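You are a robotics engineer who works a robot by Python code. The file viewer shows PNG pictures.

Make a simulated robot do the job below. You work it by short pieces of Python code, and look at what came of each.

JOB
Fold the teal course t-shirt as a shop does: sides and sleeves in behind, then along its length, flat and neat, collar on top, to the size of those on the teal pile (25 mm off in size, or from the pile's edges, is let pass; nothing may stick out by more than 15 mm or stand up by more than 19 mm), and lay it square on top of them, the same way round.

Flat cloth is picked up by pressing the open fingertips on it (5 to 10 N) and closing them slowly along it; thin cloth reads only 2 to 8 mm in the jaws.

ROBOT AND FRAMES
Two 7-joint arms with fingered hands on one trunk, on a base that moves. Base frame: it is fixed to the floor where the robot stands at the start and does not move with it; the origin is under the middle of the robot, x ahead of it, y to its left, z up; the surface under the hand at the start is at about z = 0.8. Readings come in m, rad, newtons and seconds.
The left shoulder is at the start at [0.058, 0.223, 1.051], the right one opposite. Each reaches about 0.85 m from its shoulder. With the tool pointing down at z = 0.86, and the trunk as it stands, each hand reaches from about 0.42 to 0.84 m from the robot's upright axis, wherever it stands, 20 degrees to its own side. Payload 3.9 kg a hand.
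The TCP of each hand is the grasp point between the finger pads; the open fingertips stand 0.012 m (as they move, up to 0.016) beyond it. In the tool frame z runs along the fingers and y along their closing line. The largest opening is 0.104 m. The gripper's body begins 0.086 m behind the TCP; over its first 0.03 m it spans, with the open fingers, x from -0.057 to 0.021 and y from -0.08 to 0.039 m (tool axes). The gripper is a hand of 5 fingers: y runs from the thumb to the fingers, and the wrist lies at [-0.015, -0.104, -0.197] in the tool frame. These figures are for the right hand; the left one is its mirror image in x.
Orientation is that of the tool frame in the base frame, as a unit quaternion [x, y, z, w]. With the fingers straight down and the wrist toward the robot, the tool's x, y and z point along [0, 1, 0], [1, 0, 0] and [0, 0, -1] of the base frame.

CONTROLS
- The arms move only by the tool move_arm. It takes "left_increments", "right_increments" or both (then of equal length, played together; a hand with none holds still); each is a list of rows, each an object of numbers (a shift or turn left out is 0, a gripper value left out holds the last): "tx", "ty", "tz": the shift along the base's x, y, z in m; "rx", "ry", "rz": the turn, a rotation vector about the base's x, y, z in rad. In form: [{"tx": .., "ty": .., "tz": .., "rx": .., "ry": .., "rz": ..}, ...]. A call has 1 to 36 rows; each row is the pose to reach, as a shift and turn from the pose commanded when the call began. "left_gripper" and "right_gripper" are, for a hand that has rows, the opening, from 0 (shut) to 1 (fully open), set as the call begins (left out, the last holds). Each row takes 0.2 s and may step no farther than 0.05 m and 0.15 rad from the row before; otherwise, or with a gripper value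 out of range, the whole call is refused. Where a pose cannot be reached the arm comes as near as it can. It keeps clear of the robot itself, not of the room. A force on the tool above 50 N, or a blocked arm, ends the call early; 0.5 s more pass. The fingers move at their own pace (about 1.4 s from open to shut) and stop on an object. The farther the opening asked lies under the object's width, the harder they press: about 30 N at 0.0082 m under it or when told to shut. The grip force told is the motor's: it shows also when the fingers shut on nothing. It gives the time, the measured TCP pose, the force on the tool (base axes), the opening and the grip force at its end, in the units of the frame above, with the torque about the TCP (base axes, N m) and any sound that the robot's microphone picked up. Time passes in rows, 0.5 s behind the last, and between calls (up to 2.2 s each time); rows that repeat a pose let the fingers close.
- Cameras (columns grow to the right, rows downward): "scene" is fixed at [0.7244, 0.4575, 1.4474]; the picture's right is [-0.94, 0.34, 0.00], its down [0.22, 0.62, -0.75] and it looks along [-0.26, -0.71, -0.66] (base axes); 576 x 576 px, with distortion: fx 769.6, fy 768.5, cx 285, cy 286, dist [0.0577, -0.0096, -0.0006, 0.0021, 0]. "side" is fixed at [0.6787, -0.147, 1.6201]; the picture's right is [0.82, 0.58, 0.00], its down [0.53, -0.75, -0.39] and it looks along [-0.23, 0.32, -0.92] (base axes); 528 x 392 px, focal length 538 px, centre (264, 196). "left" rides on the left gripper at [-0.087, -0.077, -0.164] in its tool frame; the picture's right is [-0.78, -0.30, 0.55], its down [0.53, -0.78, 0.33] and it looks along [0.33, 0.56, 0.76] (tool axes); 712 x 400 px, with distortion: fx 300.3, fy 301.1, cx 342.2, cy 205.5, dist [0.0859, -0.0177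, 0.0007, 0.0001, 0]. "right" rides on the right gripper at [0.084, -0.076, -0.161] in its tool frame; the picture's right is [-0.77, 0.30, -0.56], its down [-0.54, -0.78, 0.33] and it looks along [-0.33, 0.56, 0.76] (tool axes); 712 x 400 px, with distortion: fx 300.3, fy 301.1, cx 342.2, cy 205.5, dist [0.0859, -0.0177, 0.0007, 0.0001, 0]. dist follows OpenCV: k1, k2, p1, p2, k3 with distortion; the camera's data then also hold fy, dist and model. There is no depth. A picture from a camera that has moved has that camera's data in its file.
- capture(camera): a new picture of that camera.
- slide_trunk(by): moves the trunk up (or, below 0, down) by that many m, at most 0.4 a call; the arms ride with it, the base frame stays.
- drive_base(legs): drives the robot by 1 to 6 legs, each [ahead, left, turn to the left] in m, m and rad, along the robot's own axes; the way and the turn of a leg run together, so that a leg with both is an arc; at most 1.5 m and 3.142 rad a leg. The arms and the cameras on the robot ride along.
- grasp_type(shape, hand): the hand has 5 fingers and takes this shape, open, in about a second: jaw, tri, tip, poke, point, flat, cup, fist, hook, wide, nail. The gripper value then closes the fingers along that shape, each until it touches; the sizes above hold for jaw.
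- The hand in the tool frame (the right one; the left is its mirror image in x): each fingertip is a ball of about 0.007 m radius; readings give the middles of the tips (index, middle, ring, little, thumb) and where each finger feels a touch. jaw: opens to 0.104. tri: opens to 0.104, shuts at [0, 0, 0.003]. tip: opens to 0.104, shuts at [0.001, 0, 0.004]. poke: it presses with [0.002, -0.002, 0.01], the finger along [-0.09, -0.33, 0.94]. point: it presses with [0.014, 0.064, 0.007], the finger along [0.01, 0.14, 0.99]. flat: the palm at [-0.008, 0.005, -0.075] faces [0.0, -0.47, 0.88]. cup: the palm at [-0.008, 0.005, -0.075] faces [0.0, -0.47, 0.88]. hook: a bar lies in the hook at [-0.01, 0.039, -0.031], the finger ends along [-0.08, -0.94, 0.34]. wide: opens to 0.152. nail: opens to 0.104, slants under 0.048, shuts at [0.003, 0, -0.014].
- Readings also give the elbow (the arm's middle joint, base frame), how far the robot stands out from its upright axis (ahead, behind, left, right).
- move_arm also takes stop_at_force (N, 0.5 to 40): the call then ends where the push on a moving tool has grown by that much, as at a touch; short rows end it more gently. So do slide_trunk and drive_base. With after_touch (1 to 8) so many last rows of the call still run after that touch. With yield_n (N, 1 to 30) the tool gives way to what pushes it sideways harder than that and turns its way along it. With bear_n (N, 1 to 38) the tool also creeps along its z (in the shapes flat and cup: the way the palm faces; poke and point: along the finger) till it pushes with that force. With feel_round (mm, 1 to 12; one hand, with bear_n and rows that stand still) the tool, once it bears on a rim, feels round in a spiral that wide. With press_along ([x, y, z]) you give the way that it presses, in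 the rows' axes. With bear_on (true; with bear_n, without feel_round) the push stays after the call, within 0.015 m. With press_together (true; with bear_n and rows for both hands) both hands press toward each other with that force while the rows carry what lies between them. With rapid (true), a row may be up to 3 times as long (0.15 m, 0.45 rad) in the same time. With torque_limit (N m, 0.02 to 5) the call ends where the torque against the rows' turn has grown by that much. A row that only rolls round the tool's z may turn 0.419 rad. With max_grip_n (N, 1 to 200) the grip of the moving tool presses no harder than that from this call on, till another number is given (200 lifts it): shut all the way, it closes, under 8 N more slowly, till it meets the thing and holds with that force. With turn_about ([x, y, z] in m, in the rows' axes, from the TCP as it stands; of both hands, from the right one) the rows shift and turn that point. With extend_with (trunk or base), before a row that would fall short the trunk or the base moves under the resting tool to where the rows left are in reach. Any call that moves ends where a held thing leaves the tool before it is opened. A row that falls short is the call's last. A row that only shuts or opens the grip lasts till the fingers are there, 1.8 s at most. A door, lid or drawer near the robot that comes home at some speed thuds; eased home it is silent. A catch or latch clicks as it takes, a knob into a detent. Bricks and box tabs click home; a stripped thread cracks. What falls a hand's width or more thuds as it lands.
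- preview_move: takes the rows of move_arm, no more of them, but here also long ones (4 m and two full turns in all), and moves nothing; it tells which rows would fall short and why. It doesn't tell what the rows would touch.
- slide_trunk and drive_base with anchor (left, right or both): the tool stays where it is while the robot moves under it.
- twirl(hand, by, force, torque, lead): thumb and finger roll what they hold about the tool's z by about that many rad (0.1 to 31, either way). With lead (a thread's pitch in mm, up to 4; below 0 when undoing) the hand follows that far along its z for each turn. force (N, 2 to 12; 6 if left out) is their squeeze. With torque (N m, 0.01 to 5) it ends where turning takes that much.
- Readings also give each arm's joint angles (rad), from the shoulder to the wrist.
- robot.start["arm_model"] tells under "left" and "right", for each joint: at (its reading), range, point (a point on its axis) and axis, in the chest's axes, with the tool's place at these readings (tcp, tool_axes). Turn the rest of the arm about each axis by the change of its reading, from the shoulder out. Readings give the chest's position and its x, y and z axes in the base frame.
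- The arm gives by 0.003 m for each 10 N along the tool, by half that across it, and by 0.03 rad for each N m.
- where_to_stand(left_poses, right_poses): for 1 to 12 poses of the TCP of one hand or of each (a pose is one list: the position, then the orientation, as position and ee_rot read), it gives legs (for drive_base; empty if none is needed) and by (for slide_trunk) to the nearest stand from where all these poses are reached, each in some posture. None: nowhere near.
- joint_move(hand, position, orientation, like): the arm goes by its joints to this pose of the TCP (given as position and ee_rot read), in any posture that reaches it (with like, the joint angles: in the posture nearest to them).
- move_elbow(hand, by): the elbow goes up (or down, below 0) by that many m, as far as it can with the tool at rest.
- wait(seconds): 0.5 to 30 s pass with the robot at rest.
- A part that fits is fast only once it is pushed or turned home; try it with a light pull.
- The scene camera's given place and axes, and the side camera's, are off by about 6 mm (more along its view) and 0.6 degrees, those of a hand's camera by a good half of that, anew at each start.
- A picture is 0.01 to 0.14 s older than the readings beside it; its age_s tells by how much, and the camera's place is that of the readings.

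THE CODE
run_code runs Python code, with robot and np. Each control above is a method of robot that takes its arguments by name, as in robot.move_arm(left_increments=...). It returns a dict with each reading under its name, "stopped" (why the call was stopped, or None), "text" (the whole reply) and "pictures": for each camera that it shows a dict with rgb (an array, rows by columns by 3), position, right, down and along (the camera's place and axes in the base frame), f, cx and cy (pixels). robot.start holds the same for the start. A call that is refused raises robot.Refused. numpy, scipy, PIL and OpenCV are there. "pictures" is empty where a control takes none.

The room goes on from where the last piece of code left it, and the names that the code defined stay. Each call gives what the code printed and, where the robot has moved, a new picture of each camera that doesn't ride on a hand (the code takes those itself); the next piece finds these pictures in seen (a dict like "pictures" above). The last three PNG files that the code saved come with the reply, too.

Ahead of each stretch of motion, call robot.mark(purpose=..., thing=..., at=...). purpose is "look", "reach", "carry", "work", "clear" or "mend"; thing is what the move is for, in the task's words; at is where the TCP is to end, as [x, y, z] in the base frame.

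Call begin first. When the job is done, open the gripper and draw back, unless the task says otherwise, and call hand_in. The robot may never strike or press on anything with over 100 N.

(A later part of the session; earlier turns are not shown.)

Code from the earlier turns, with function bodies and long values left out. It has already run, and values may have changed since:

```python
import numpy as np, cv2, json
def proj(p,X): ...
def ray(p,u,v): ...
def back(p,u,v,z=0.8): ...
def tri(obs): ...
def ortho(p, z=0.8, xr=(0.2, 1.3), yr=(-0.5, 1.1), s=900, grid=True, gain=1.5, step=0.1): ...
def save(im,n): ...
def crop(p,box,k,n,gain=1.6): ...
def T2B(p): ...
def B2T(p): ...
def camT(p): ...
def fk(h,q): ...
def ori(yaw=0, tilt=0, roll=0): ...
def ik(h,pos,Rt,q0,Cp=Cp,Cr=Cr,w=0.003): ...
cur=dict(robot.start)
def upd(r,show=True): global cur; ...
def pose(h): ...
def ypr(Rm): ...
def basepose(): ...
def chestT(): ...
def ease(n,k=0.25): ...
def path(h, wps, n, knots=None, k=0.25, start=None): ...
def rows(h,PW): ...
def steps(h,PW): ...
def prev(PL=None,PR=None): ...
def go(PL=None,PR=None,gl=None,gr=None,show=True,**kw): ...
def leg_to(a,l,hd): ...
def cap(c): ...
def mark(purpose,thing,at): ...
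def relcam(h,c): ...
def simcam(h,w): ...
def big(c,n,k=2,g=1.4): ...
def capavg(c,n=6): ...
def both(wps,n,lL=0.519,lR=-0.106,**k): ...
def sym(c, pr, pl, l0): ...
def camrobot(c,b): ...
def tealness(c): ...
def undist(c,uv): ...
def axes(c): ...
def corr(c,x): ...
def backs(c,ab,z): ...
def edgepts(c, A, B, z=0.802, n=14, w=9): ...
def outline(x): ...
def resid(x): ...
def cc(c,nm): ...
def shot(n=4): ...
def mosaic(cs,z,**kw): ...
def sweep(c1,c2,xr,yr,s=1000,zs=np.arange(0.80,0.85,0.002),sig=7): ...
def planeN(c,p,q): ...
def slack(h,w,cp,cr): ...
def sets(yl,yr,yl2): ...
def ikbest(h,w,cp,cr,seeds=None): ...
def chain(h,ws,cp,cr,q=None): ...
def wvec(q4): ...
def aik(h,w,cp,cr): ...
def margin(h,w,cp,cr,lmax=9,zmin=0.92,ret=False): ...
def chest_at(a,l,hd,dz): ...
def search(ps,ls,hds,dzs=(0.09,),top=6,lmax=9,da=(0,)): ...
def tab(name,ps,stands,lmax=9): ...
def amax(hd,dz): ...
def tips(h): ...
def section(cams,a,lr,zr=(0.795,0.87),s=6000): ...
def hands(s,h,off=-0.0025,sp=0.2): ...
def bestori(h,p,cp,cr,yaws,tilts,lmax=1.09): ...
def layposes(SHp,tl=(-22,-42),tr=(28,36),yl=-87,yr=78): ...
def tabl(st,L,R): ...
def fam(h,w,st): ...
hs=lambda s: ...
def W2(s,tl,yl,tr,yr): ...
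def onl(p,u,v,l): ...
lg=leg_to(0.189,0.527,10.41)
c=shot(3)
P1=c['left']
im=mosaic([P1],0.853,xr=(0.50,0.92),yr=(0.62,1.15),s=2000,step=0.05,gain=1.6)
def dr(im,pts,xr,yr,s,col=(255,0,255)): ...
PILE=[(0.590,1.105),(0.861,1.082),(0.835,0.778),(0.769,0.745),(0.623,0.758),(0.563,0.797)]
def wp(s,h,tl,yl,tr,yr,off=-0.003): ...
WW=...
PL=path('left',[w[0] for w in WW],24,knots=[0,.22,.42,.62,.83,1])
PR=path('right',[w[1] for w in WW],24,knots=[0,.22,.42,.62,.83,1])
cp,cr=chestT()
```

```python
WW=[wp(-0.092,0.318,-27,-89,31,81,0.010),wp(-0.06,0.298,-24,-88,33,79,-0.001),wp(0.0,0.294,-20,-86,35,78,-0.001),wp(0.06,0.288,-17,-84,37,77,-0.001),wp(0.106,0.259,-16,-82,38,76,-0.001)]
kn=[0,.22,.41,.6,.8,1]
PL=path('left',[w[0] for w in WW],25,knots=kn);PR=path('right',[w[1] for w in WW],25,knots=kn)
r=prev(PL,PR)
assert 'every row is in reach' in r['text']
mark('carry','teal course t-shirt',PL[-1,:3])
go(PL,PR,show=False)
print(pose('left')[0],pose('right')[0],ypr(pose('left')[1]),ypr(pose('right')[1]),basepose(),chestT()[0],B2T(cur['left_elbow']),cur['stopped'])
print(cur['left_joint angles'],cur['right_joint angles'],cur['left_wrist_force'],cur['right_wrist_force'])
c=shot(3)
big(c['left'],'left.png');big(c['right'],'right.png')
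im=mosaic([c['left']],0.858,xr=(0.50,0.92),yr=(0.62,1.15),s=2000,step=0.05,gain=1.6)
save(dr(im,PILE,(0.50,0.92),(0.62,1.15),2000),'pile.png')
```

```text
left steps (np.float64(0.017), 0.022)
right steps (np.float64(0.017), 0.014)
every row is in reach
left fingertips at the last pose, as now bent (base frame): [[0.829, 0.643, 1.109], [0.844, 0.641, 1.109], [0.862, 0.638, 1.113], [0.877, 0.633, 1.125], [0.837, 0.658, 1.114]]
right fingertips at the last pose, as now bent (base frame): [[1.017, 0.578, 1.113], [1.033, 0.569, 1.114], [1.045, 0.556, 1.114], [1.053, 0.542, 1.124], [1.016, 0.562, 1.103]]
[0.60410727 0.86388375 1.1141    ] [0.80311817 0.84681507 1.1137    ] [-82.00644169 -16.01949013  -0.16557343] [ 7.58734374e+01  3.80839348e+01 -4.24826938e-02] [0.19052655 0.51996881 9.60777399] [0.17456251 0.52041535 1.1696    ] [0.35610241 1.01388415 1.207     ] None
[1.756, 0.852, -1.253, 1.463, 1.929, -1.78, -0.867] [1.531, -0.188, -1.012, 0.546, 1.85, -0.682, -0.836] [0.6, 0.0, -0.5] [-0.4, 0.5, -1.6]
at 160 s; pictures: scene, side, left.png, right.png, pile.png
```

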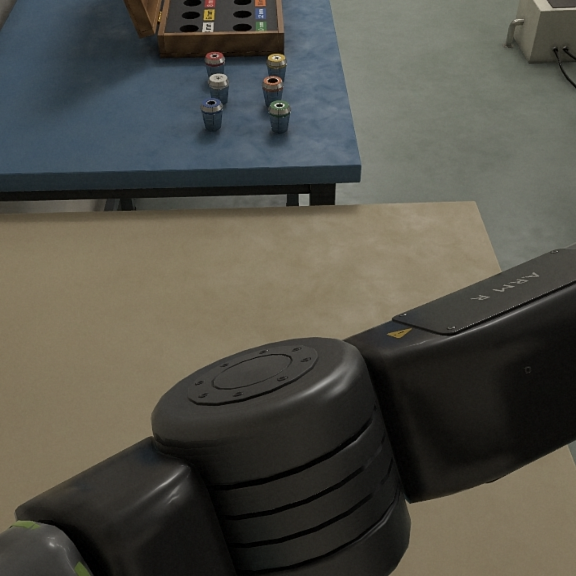

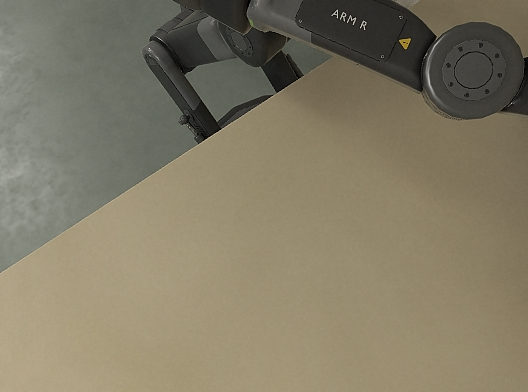

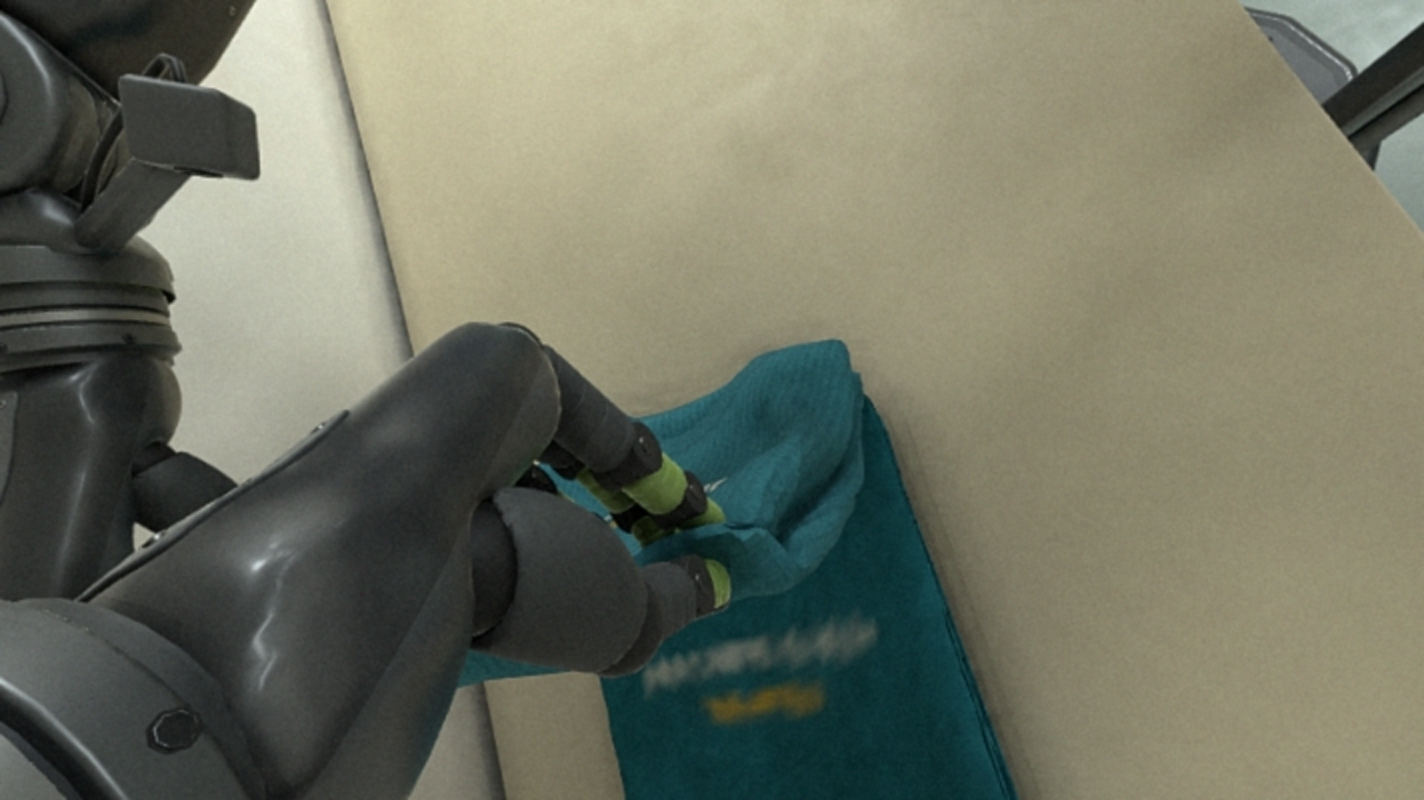

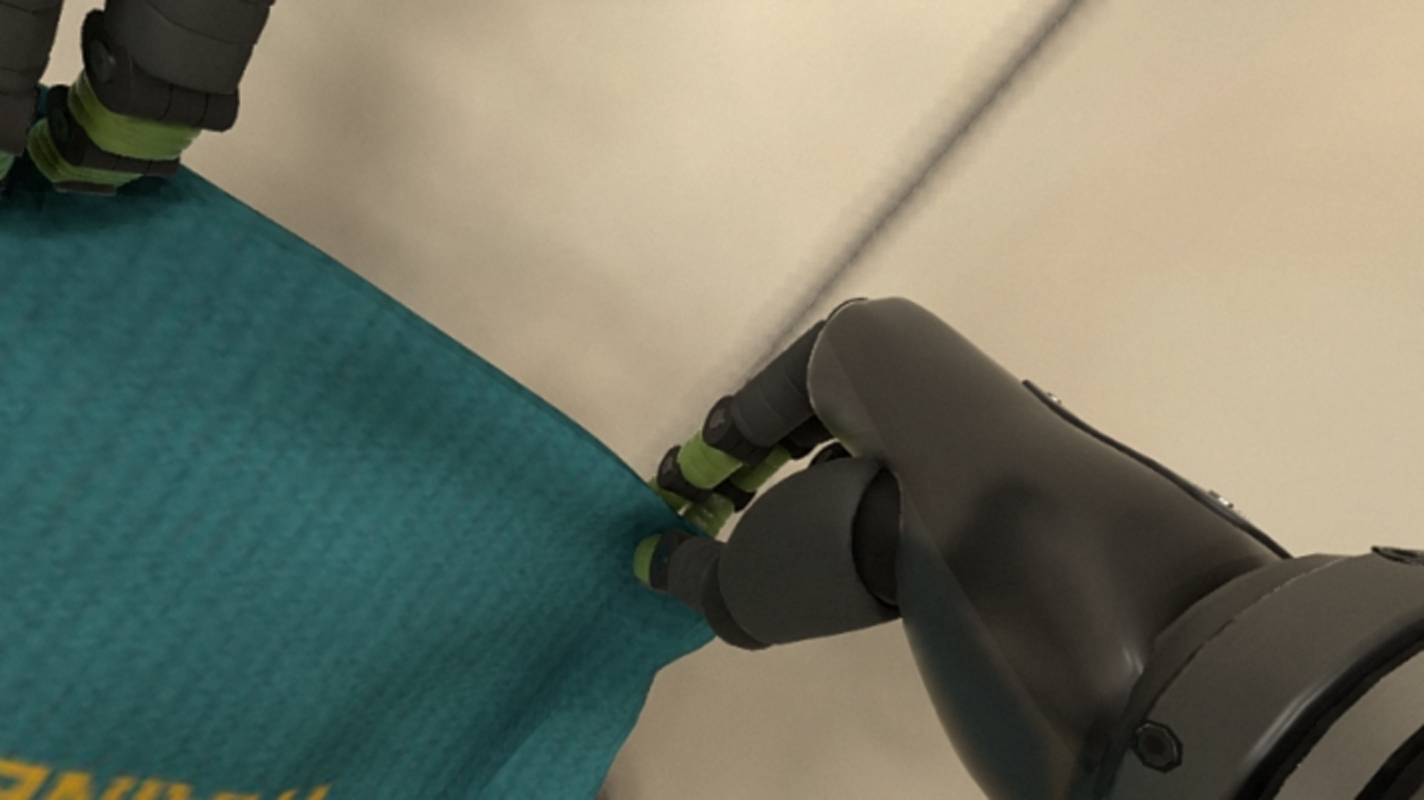

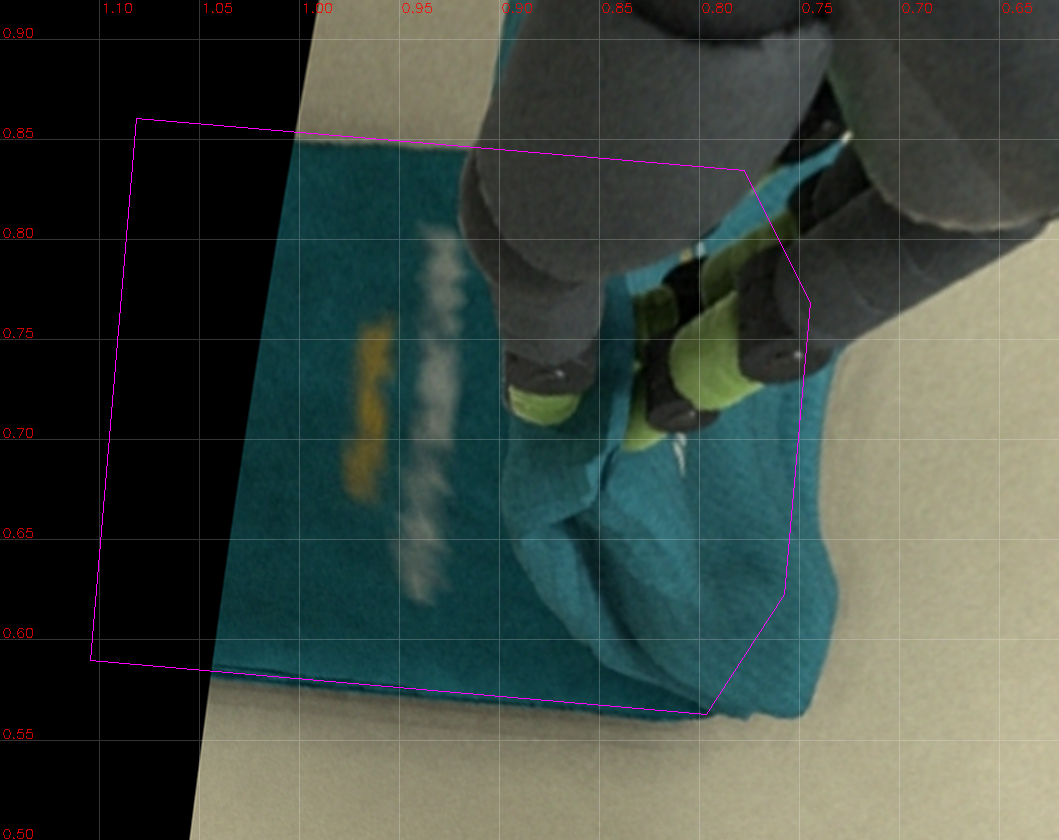

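```python
wl=list(pose('left')[0])+list(ypr(pose('left')[1]));wr=list(pose('right')[0])+list(ypr(pose('right')[1]))
print(chestT()[0],chest_at(*basepose(),0.11)[0])
b=basepose()
for end in [(0.147,0.78,31),(0.146,0.78,32),(0.146,0.79,32)]:
    out=[]
    for f in np.linspace(0,1,6):
        st=b+(np.array(end)-b)*f; cp,cr=chest_at(*st,0.11)
        m,Q,el=margin('left',wl,cp,cr,1.2,ret=True)
        s_=aik('left',wl,cp,cr)
        out.append((round(float(m),2),round(float(s_[1][:,1].max()),3),round(float(margin('right',wr,cp,cr)),2)))
    print(end,out)
    cp,cr=chest_at(*end,0.11); o=[]
    for s,h,tl,yl,tr,yr in [(0.16,0.215,-22,-84,38,76),(0.21,0.165,-30,-85,37,77),(0.28,0.09,-38,-86,36,77),(0.335,0.045,-40,-86,36,77),(0.375,0.043,-40,-86,36,77)]:
        a_,b_=wp(s,h,tl,yl,tr,yr,-0.001); o.append((round(float(margin('left',a_,cp,cr,1.1)),2),round(float(margin('right',b_,cp,cr)),2)))
    print('   ',o)
```

```text
[0.17456251 0.52041535 1.1696    ] [0.17396219 0.51716485 1.1703    ]
(0.147, 0.78, 31) [(0.53, 1.015, 0.13), (0.56, 1.039, 0.34), (0.56, 1.055, 0.46), (0.51, 1.064, 0.55), (0.42, 1.065, 0.61), (0.18, 1.056, 0.64)]
    [(0.2, 0.61), (0.19, 0.55), (0.17, 0.41), (0.16, 0.24), (0.17, 0.01)]
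(0.146, 0.78, 32) [(0.53, 1.015, 0.13), (0.55, 1.038, 0.34), (0.56, 1.054, 0.46), (0.5, 1.062, 0.55), (0.4, 1.061, 0.61), (0.14, 1.05, 0.65)]
    [(0.19, 0.62), (0.18, 0.55), (0.16, 0.42), (0.17, 0.25), (0.16, 0.07)]
(0.146, 0.79, 32) [(0.53, 1.015, 0.13), (0.56, 1.04, 0.35), (0.56, 1.056, 0.47), (0.5, 1.065, 0.56), (0.38, 1.064, 0.62), (0.12, 1.052, 0.65)]
    [(0.17, 0.62), (0.16, 0.56), (0.15, 0.43), (0.15, 0.28), (0.15, 0.13)]
at 160 s; pictures: none, as the robot has not moved
```

```python
def leg_from(b,a,l,hd):
    th=np.radians(hd-b[2]); d=np.array([a-b[0],l-b[1]])
    ang=-(np.radians(b[2])+th/2); Rm=np.array([[np.cos(ang),-np.sin(ang)],[np.sin(ang),np.cos(ang)]])
    v=Rm@d/np.sinc(th/2/np.pi); return [float(v[0]),float(v[1]),float(th)]
mid=(0.166,0.654,20.5);end=(0.145,0.79,32)
legs=[leg_from(basepose(),*mid),leg_from(mid,*end)];print(legs)
mark('carry','teal course t-shirt',pose('left')[0])
upd(robot.drive_base(legs=legs,anchor='both'),False)
print(pose('left')[0],pose('right')[0],ypr(pose('left')[1]),ypr(pose('right')[1]),basepose(),chestT()[0],B2T(cur['left_elbow']),cur['stopped'])
print(cur['text'][:300]);print(cur['left_joint angles'],cur['right_joint angles'],cur['left_wrist_force'],cur['right_wrist_force'])
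c=shot(3)
big(c['left'],'left.png')
im=mosaic([c['left']],0.858,xr=(0.50,0.92),yr=(0.62,1.15),s=2000,step=0.05,gain=1.6)
save(dr(im,PILE,(0.50,0.92),(0.62,1.15),2000),'pile.png')
```

```text
[[0.01114349901499715, 0.13600642969718477, 0.19010520681182425], [0.04138636919549802, 0.13148334808958556, 0.2007128639793479]]
[0.60507428 0.86313884 1.1146    ] [0.80303552 0.84574122 1.1137    ] [-82.12565709 -16.13104768  -0.19194035] [7.60668374e+01 3.82833408e+01 7.29394336e-02] [ 0.14240375  0.79391376 31.6666491 ] [0.13232409 0.78394329 1.1703    ] [0.35940862 1.05683842 1.246     ] None
time_s: 166.4
left_position: [0.8355, 0.6427, 1.1146]
left_ee_rot: [0.987, -0.082, 0.01, -0.14]
left_wrist_force: [0.3, 0.0, -0.6]
left_torque: [-0.1, 0.04, -0.01]
left_opening: 0.0
left_grasp_force: 30.3
left_shape: jaw
left_fingertips: [[-0.0063, 0.0046, 0.0048], [0.0096, 0.0048, 0.0043], [0.0279,
[1.848, -0.295, -1.304, 0.815, 1.874, -1.614, -0.794] [1.147, 1.119, -0.791, 1.506, 2.072, -0.771, -0.716] [0.3, 0.0, -0.6] [-0.7, 0.5, -1.0]
at 167 s; pictures: scene, side, left.png, pile.png
```

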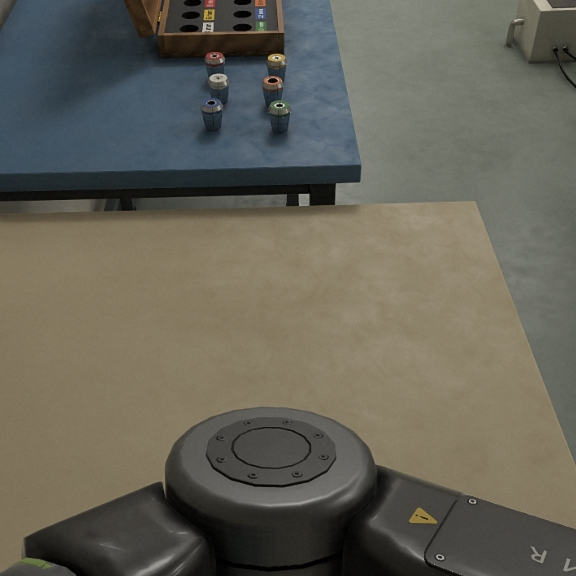

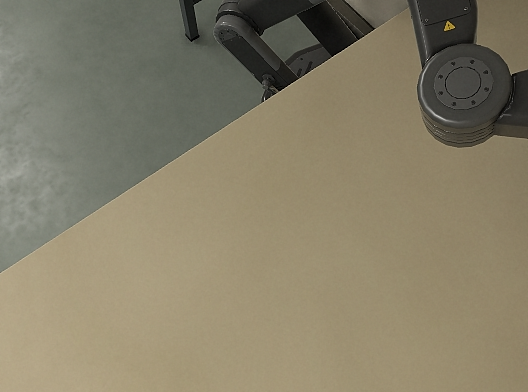

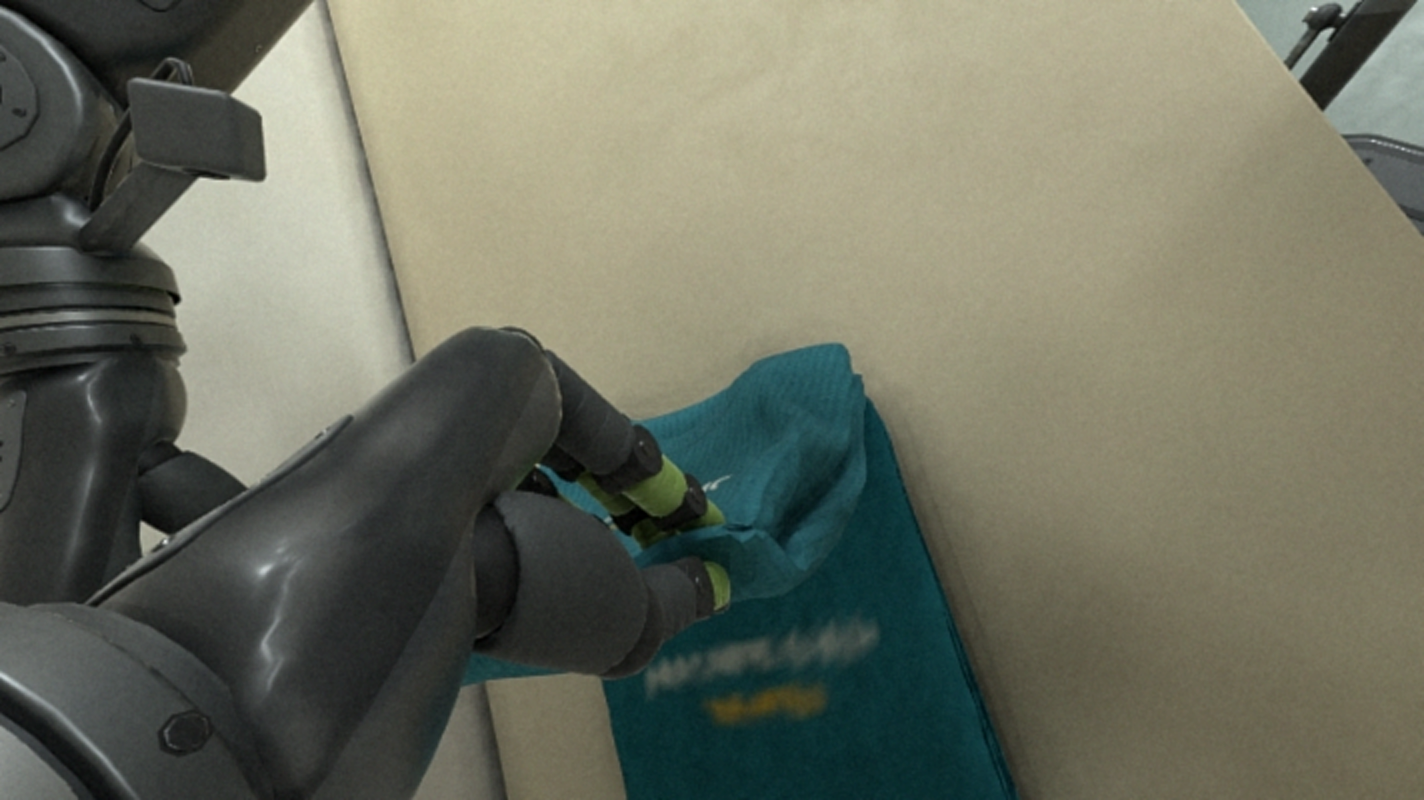

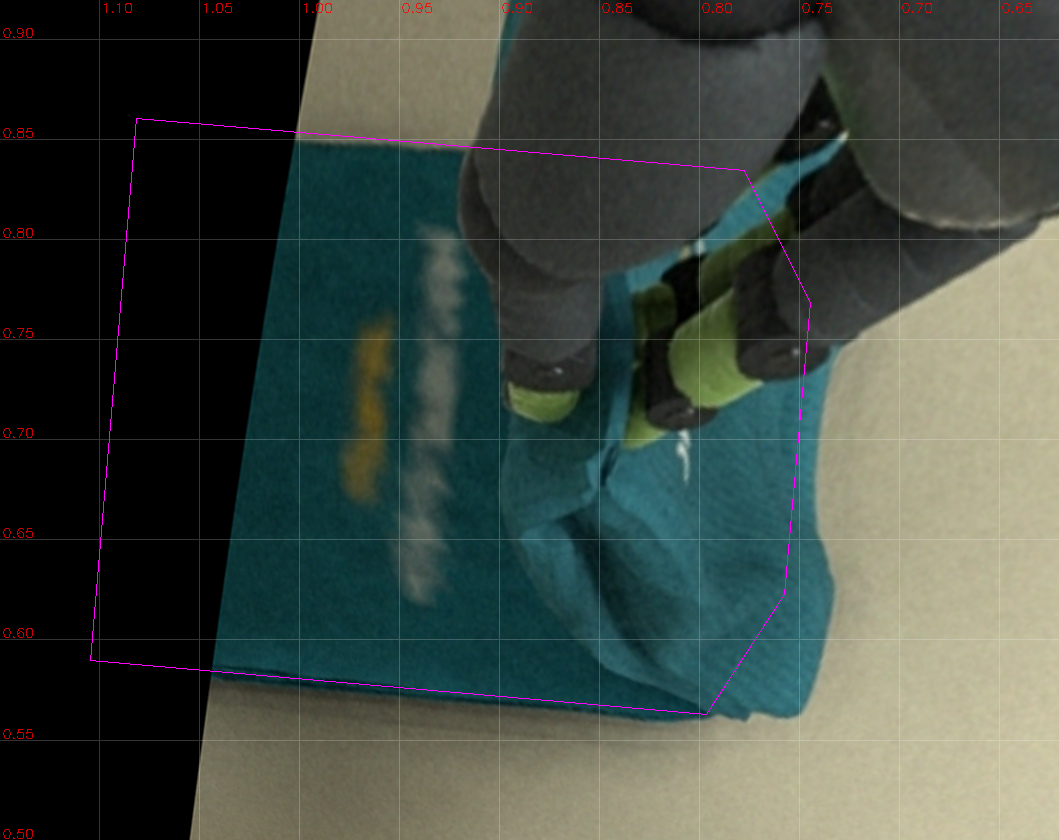

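```python
WW=[wp(0.16,0.218,-23,-84,38,76,-0.001),wp(0.21,0.170,-31,-85,37,77,-0.001),wp(0.27,0.108,-38,-86,35,77,-0.001),wp(0.315,0.066,-40,-87,34,78,-0.001)]
kn=[0,.24,.48,.78,1]
PL=path('left',[w[0] for w in WW],22,knots=kn);PR=path('right',[w[1] for w in WW],22,knots=kn)
r=prev(PL,PR)
cp,cr=chestT()
print([round(float(aik('left',list(w),cp,cr)[1][:,1].max()),3) for w in PL[::3]])
for h,P in (('left',PL),('right',PR)):
    sc=simcam(h,P[-1]); print(h,np.round(sc['position'],3),proj(sc,np.c_[np.array(PILE),np.full(6,0.86)]).round(0).tolist())
```

```text
left steps (np.float64(0.016), 0.035)
right steps (np.float64(0.016), 0.007)
every row is in reach
left fingertips at the last pose, as now bent (base frame): [[0.908, 0.843, 0.914], [0.923, 0.838, 0.915], [0.941, 0.833, 0.919], [0.953, 0.822, 0.929], [0.918, 0.854, 0.927]]
right fingertips at the last pose, as now bent (base frame): [[1.097, 0.775, 0.92], [1.113, 0.767, 0.92], [1.125, 0.754, 0.921], [1.134, 0.741, 0.932], [1.096, 0.759, 0.91]]
[1.054, 1.065, 1.079, 1.087, 1.097, 1.106, 1.115, 1.118]
left [0.537 1.024 1.096] [[412.0, 250.0], [179.0, 346.0], [-2.0, 79.0], [7.0, -4.0], [116.0, -135.0], [206.0, -155.0]]
right [0.707 0.925 1.011] [[300642.0, 96.0], [324.0, 308.0], [-10000.0, -4817359507333.0], [-10000.0, -3791090809658.0], [-10000.0, -1511214612157.0], [-10000.0, -1195820249455.0]]
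at 167 s; pictures: scene, side
```

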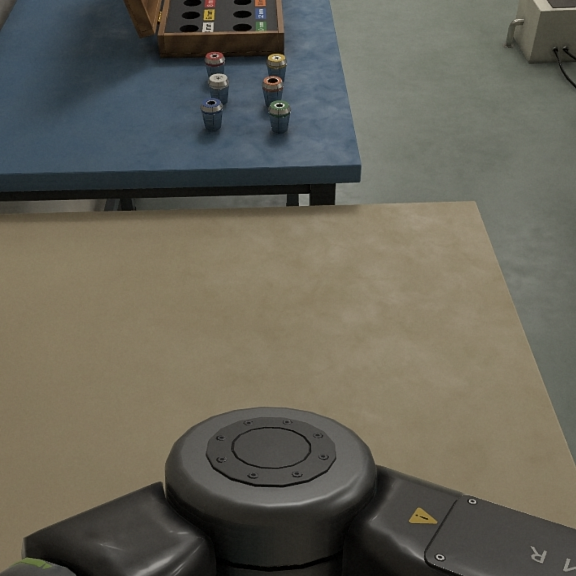

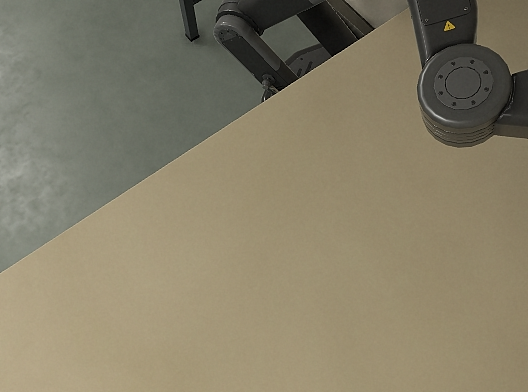

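```python
for s,h in ((0.335,0.045),(0.375,0.043)):
  for tl in (-35,-40,-45,-50):
    o=[]
    for yl in (-100,-93,-86,-79,-72):
        a_,_=wp(s,h,tl,yl,35,77,-0.001); S=aik('left',a_,cp,cr)
        o.append((round(float(S[1][:,1].max()),3),round(float(margin('left',a_,cp,cr)),2)) if S is not None else None)
    print(s,tl,o)
a_,_=wp(0.335,0.045,-42,-87,35,77,-0.001); fam('left',a_,(*basepose(),0.11))
fam('left',list(pose('left')[0])+list(ypr(pose('left')[1])),(*basepose(),0.11))
print(cur['text'][-700:])
big(c['right'],'right.png')
```

```text
0.335 -35 [(1.138, 0.32), (1.134, 0.3), (1.129, 0.28), (1.125, 0.26), (1.121, 0.25)]
0.335 -40 [(1.135, 0.34), (1.128, 0.31), (1.12, 0.28), (1.113, 0.25), (1.105, 0.22)]
0.335 -45 [(1.131, 0.34), (1.121, 0.31), (1.11, 0.28), (1.099, 0.24), (1.086, 0.19)]
0.335 -50 [(1.125, 0.33), (1.113, 0.29), (1.099, 0.24), (1.084, 0.19), (1.065, 0.13)]
0.375 -35 [(1.144, 0.27), (1.139, 0.25), (1.133, 0.23), (1.128, 0.2), (1.122, 0.18)]
0.375 -40 [(1.144, 0.3), (1.136, 0.27), (1.127, 0.24), (1.117, 0.2), (1.106, 0.16)]
0.375 -45 [(1.142, 0.32), (1.131, 0.29), (1.119, 0.24), (1.105, 0.19), (1.088, 0.13)]
0.375 -50 [(1.139, 0.34), (1.125, 0.3), (1.11, 0.24), (1.091, 0.18), (1.065, 0.08)]
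    0.02 j 2 [0.346 1.03  1.049] [ 1.13 -0.38 -0.33  0.73  0.04 -1.86 -1.57]
    0.1 j 2 [0.345 1.055 1.056] [ 1.18 -0.3  -0.58  0.73  0.33 -1.84 -1.47]
    0.18 j 2 [0.344 1.078 1.069] [ 1.24 -0.22 -0.83  0.73  0.61 -1.8  -1.37]
    0.23 j 2 [0.345 1.096 1.089] [ 1.32 -0.17 -1.07  0.73  0.89 -1.72 -1.29]
    0.27 j 2 [0.346 1.107 1.112] [ 1.41 -0.13 -1.32  0.73  1.15 -1.64 -1.24]
    0.28 j 2 [0.348 1.112 1.138] [ 1.51 -0.12 -1.57  0.73  1.41 -1.54 -1.21]
    0.27 j 2 [0.35  1.11  1.164] [ 1.61 -0.13 -1.82  0.73  1.67 -1.43 -1.21]
    0.23 j 2 [0.353 1.101 1.188] [ 1.7  -0.17 -2.07  0.73  1.94 -1.33 -1.23]
    0.18 j 2 [0.356 1.085 1.209] [ 1.78 -0.22 -2.32  0.73  2.21 -1.24 -1.28]
    0.0 j 3 [0.359 1.064 1.224] [ 1.84 -0.3  -2.56  0.73  2.5  -1.17 -1.36]
    0.01 j 2 [0.367 1.03  1.204] [ 1.69 -0.39 -0.92  0.76  1.44 -1.8  -0.81]
    0.04 j 2 [0.365 1.037 1.216] [ 1.73 -0.36 -1.04  0.76  1.57 -1.75 -0.81]
    0.06 j 2 [0.362 1.042 1.228] [ 1.78 -0.34 -1.15  0.76  1.7  -1.7  -0.81]
    0.08 j 2 [0.359 1.046 1.241] [ 1.83 -0.32 -1.27  0.76  1.82 -1.64 -0.82]
    0.09 j 2 [0.356 1.047 1.254] [ 1.88 -0.31 -1.38  0.76  1.95 -1.59 -0.84]
    0.1 j 2 [0.352 1.047 1.267] [ 1.93 -0.3  -1.5   0.76  2.08 -1.54 -0.86]
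    0.1 j 2 [0.348 1.045 1.28 ] [ 1.98 -0.3  -1.61  0.76  2.21 -1.5  -0.89]
    0.09 j 2 [0.344 1.041 1.293] [ 2.03 -0.31 -1.73  0.76  2.34 -1.46 -0.93]
    0.08 j 2 [0.34  1.035 1.304] [ 2.08 -0.32 -1.84  0.76  2.48 -1.42 -0.97]
    0.07 j 2 [0.335 1.027 1.315] [ 2.13 -0.33 -1.95  0.76  2.61 -1.39 -1.01]
    0.05 j 2 [0.331 1.019 1.324] [ 2.18 -0.36 -2.07  0.76  2.75 -1.37 -1.06]
9, 1.1137]
right_ee_rot: [0.255, 0.91, 0.316, 0.088]
right_wrist_force: [-0.7, 0.5, -1.0]
right_torque: [0.03, -0.03, -0.03]
right_opening: 0.0
right_grasp_force: 29.7
right_shape: jaw
right_fingertips: [[0.0073, 0.005, 0.005], [-0.0115, 0.0057, 0.0049], [-0.0282, 0.0017, 0.0012], [-0.042, 0.0019, -0.0122], [0.0004, -0.0132, 0.0039]]
right_joint angles: [1.147, 1.119, -0.791, 1.506, 2.072, -0.771, -0.716]
right_elbow: [0.664, 0.262, 1.112]
trunk travel left (down, up): [-0.285, 0.106]
robot x, y, heading: [0.3733, 0.715, 0.249]
stands out: [0.62, 0.38, 0.29, 0.58]
chest position: [0.3607, 0.7085, 1.1703]
chest axes: [[0.9679, 0.2473, -0.044], [-0.2474, 0.9689, 0.003], [0.0434, 0.008, 0.999]]
at 167 s; pictures: right.png
```

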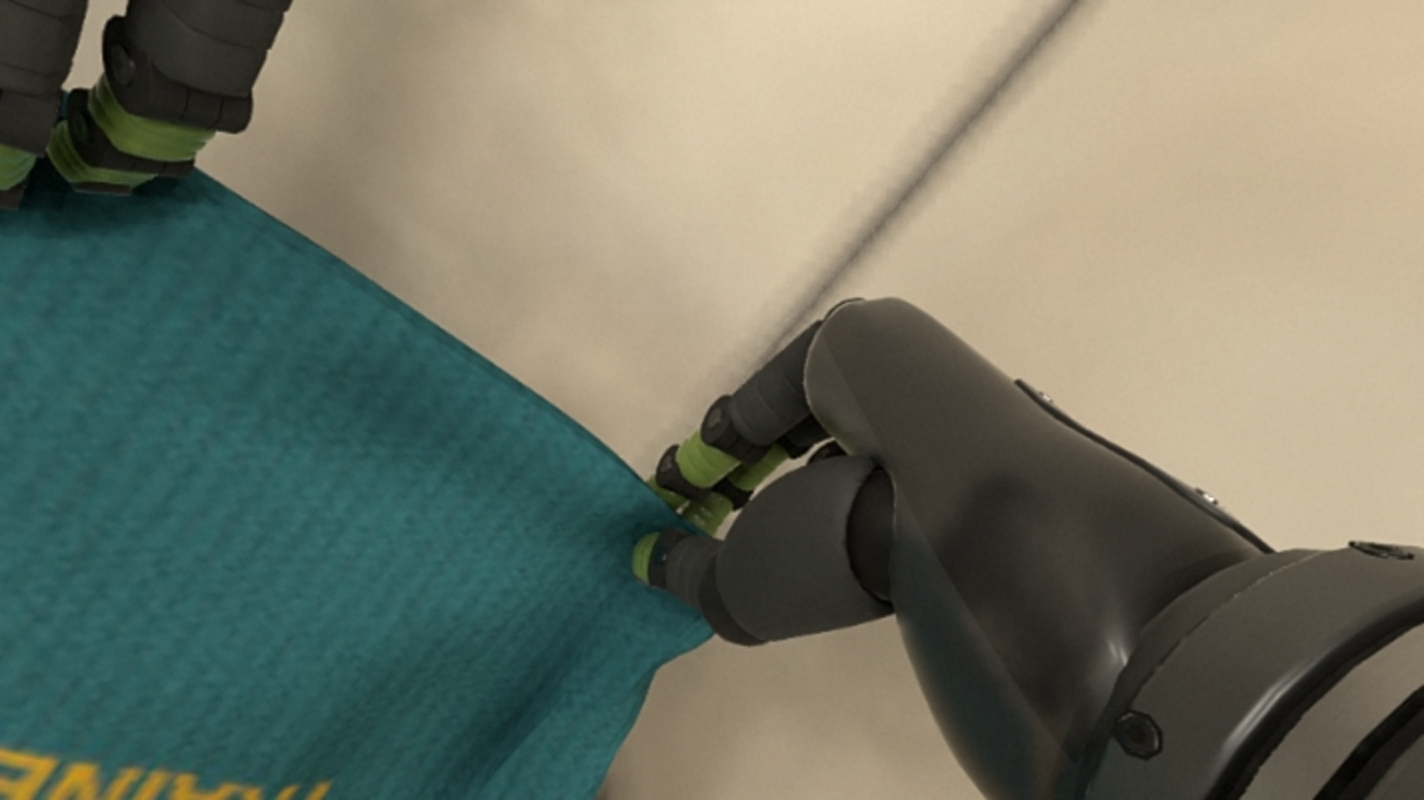

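```python
for s,h in ((0.27,0.108),(0.335,0.045),(0.372,0.043)):
  for tl in (-38,-43,-47):
   for yl in (-86,-80):
    o=[]
    for ro in (-12,-8,-4,0,4,8,12):
        a_,_=wp(s,h,tl,yl,35,77,-0.001); a_[5]=ro; S=aik('left',a_,cp,cr)
        if S is None: o.append(None); continue
        i=S[1][:,1].argmax()
        o.append((round(float(S[1][i,1]),3),round(float(margin('left',a_,cp,cr)),2)))
    print(s,tl,yl,o)
```

```text
0.27 -38 -86 [(1.023, 0.0), (1.064, 0.13), (1.087, 0.2), (1.106, 0.26), (1.121, 0.31), (1.135, 0.36), (1.148, 0.4)]
0.27 -38 -80 [None, (1.059, 0.11), (1.083, 0.19), (1.102, 0.25), (1.117, 0.3), (1.131, 0.34), (1.143, 0.38)]
0.27 -43 -86 [(1.004, -0.06), (1.051, 0.09), (1.075, 0.16), (1.094, 0.22), (1.11, 0.27), (1.124, 0.32), (1.136, 0.36)]
0.27 -43 -80 [None, (1.04, 0.05), (1.067, 0.14), (1.087, 0.2), (1.103, 0.25), (1.117, 0.3), (1.129, 0.34)]
0.27 -47 -86 [None, (1.039, 0.05), (1.064, 0.13), (1.084, 0.19), (1.1, 0.24), (1.114, 0.29), (1.127, 0.33)]
0.27 -47 -80 [None, (1.023, 0.0), (1.054, 0.1), (1.075, 0.16), (1.091, 0.21), (1.106, 0.26), (1.118, 0.3)]
0.335 -38 -86 [None, (1.064, 0.08), (1.101, 0.2), (1.124, 0.28), (1.142, 0.35), (1.158, 0.4), (1.171, 0.45)]
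0.335 -38 -80 [None, (1.043, 0.0), (1.094, 0.17), (1.119, 0.26), (1.137, 0.33), (1.153, 0.38), (1.166, 0.43)]
0.335 -43 -86 [None, (1.055, 0.08), (1.092, 0.2), (1.115, 0.28), (1.133, 0.35), (1.148, 0.4), (1.162, 0.45)]
0.335 -43 -80 [None, None, (1.08, 0.16), (1.106, 0.25), (1.125, 0.32), (1.141, 0.38), (1.155, 0.43)]
0.335 -47 -86 [None, (1.045, 0.07), (1.083, 0.19), (1.106, 0.26), (1.124, 0.32), (1.14, 0.38), (1.154, 0.42)]
0.335 -47 -80 [None, None, (1.068, 0.14), (1.095, 0.23), (1.115, 0.29), (1.131, 0.35), (1.145, 0.39)]
0.372 -38 -86 [None, None, (1.101, 0.14), (1.129, 0.24), (1.15, 0.31), (1.167, 0.37), (1.181, 0.42)]
0.372 -38 -80 [None, None, (1.089, 0.1), (1.123, 0.21), (1.144, 0.29), (1.161, 0.35), (1.176, 0.4)]
0.372 -43 -86 [None, None, (1.094, 0.15), (1.122, 0.24), (1.142, 0.31), (1.159, 0.37), (1.173, 0.42)]
0.372 -43 -80 [None, None, (1.077, 0.09), (1.112, 0.21), (1.134, 0.29), (1.151, 0.35), (1.166, 0.4)]
0.372 -47 -86 [None, None, (1.087, 0.15), (1.115, 0.25), (1.135, 0.32), (1.152, 0.37), (1.166, 0.42)]
0.372 -47 -80 [None, None, (1.065, 0.07), (1.102, 0.2), (1.125, 0.28), (1.142, 0.34), (1.157, 0.4)]
at 167 s; pictures: none, as the robot has not moved
```

```python
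def wp2(s,h,tl,yl,rl,tr,yr,off=-0.001):
    a_,b_=wp(s,h,tl,yl,tr,yr,off); a_[5]=rl; return a_,b_
WW=[wp2(0.16,0.218,-23,-84,0,38,76),wp2(0.21,0.170,-31,-85,-1.5,37,77),wp2(0.27,0.108,-39,-86,-4,35,77),wp2(0.315,0.066,-42,-86,-5,34,78)]
kn=[0,.24,.48,.78,1]
PL=path('left',[w[0] for w in WW],22,knots=kn);PR=path('right',[w[1] for w in WW],22,knots=kn)
r=prev(PL,PR)
el=[round(float(aik('left',list(w),cp,cr)[1][:,1].max()),3) for w in PL];print(el)
print([round(float(margin('left',list(w),cp,cr)),2) for w in PL])
assert 'every row is in reach' in r['text'] and max(el)<1.093
mark('carry','teal course t-shirt',PL[-1,:3])
go(PL,PR,show=False)
print(pose('left')[0],pose('right')[0],ypr(pose('left')[1]),ypr(pose('right')[1]),basepose(),chestT()[0],B2T(cur['left_elbow']),cur['stopped'])
print(cur['left_joint angles'],cur['right_joint angles'],cur['left_wrist_force'],cur['right_wrist_force'])
c=shot(3)
big(c['left'],'left.png');big(c['right'],'right.png')
im=mosaic([c['left']],0.866,xr=(0.50,0.92),yr=(0.70,1.2),s=2000,step=0.05,gain=1.6)
save(dr(im,PILE,(0.50,0.92),(0.70,1.2),2000),'pile.png')
```

```text
left steps (np.float64(0.016), 0.035)
right steps (np.float64(0.016), 0.007)
every row is in reach
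left fingertips at the last pose, as now bent (base frame): [[0.908, 0.843, 0.915], [0.923, 0.839, 0.914], [0.941, 0.836, 0.917], [0.955, 0.825, 0.926], [0.917, 0.854, 0.927]]
right fingertips at the last pose, as now bent (base frame): [[1.097, 0.775, 0.92], [1.113, 0.767, 0.92], [1.125, 0.754, 0.921], [1.134, 0.741, 0.932], [1.096, 0.759, 0.91]]
[1.054, 1.057, 1.06, 1.065, 1.07, 1.075, 1.078, 1.081, 1.082, 1.082, 1.084, 1.084, 1.084, 1.084, 1.084, 1.085, 1.086, 1.086, 1.086, 1.086, 1.086, 1.086]
[0.12, 0.13, 0.14, 0.15, 0.16, 0.18, 0.19, 0.19, 0.19, 0.19, 0.19, 0.19, 0.19, 0.19, 0.19, 0.19, 0.19, 0.2, 0.2, 0.2, 0.2, 0.2]
[0.62053283 1.07631652 0.9207    ] [0.82031284 1.05980325 0.9214    ] [-85.88904392 -41.83674856  -4.85230383] [77.98730647 34.04077854 -0.08377055] [ 0.14243365  0.79381834 31.6666491 ] [0.13239397 0.7860611  1.17      ] [0.35854172 1.096389   1.162     ] None
[1.6, -0.185, -1.695, 0.672, 1.604, -1.574, -1.143] [1.108, 0.457, -0.915, 0.908, 1.902, -0.613, -1.021] [0.4, -0.9, 0.0] [-0.8, 0.4, -0.8]
at 173 s; pictures: scene, side, left.png, right.png, pile.png
```

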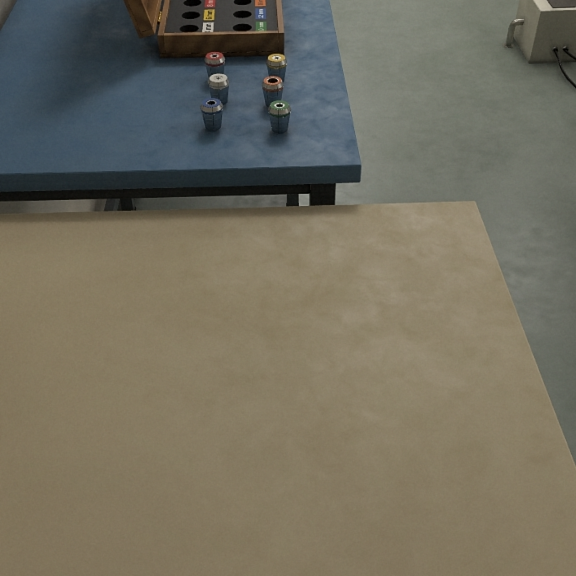

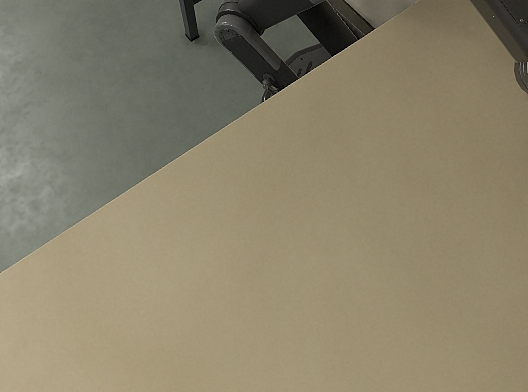

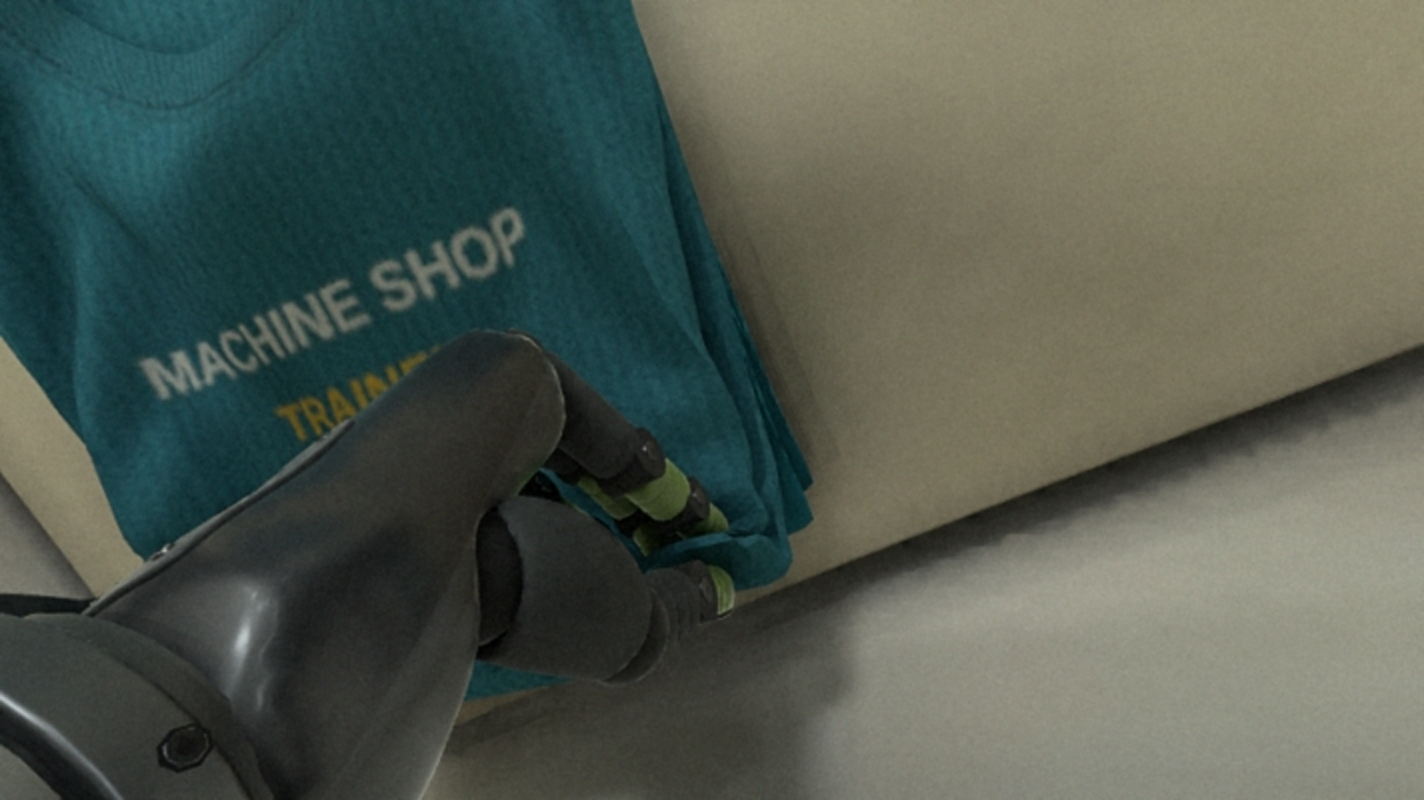

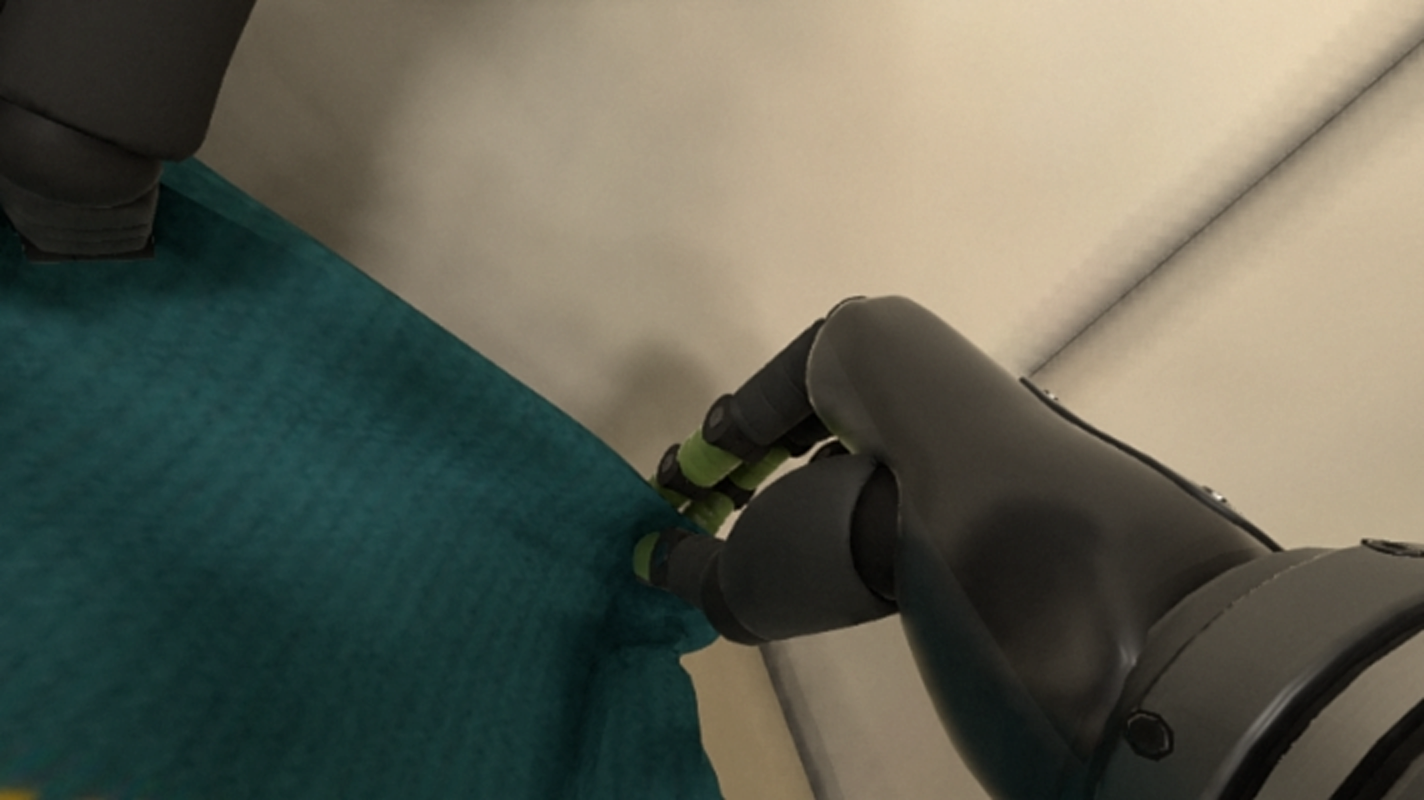

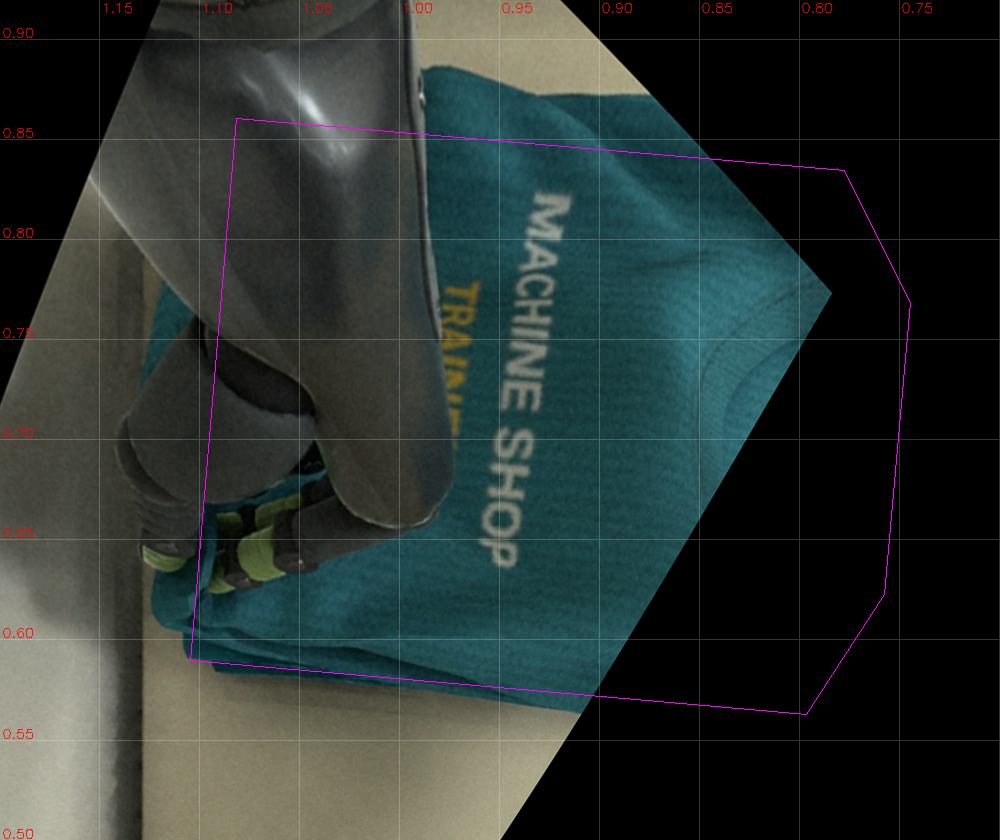

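```python
print(c['left']['position'],c['right']['position'])
print([np.round(back(c['left'],u/2,v/2,0.8),4) for u,v in ((800,582),(1000,503),(1200,425),(1400,350))])
# wall corner bearing from right cam
for u,v in ((1040,366),(1200,226),(1400,55)):
    d=ray(c['right'],u/2,v/2);p=c['right']['position']
    print([np.round(p+d*(a-p[0])/d[0],3) for a in (1.035,1.045,1.055)])
print([np.round(back(c['right'],u/2,v/2,0.8),4) for u,v in ((762,650),(785,720),(812,795))])
crop(c['left'],(380,150,712,330),4,'l.png',2.0)
crop(c['right'],(320,300,440,400),8,'r.png',1.3)
```

```text
[0.55547082 1.01214261 1.09875257] [0.70545537 0.9233905  1.01005855]
[array([0.6234, 1.1627, 0.8   ]), array([0.518 , 1.1624, 0.8   ]), array([0.4331, 1.1614, 0.8   ]), array([0.3638, 1.1615, 0.8   ])]
[array([1.035, 1.176, 1.046]), array([1.045, 1.184, 1.047]), array([1.055, 1.191, 1.048])]
[array([1.035, 1.178, 1.144]), array([1.045, 1.186, 1.148]), array([1.055, 1.193, 1.152])]
[array([1.035, 1.178, 1.239]), array([1.045, 1.186, 1.246]), array([1.055, 1.193, 1.253])]
[array([1.0263, 1.1466, 0.8   ]), array([1.0227, 1.0989, 0.8   ]), array([1.0218, 1.0582, 0.8   ])]
at 173 s; pictures: l.png, r.png
```

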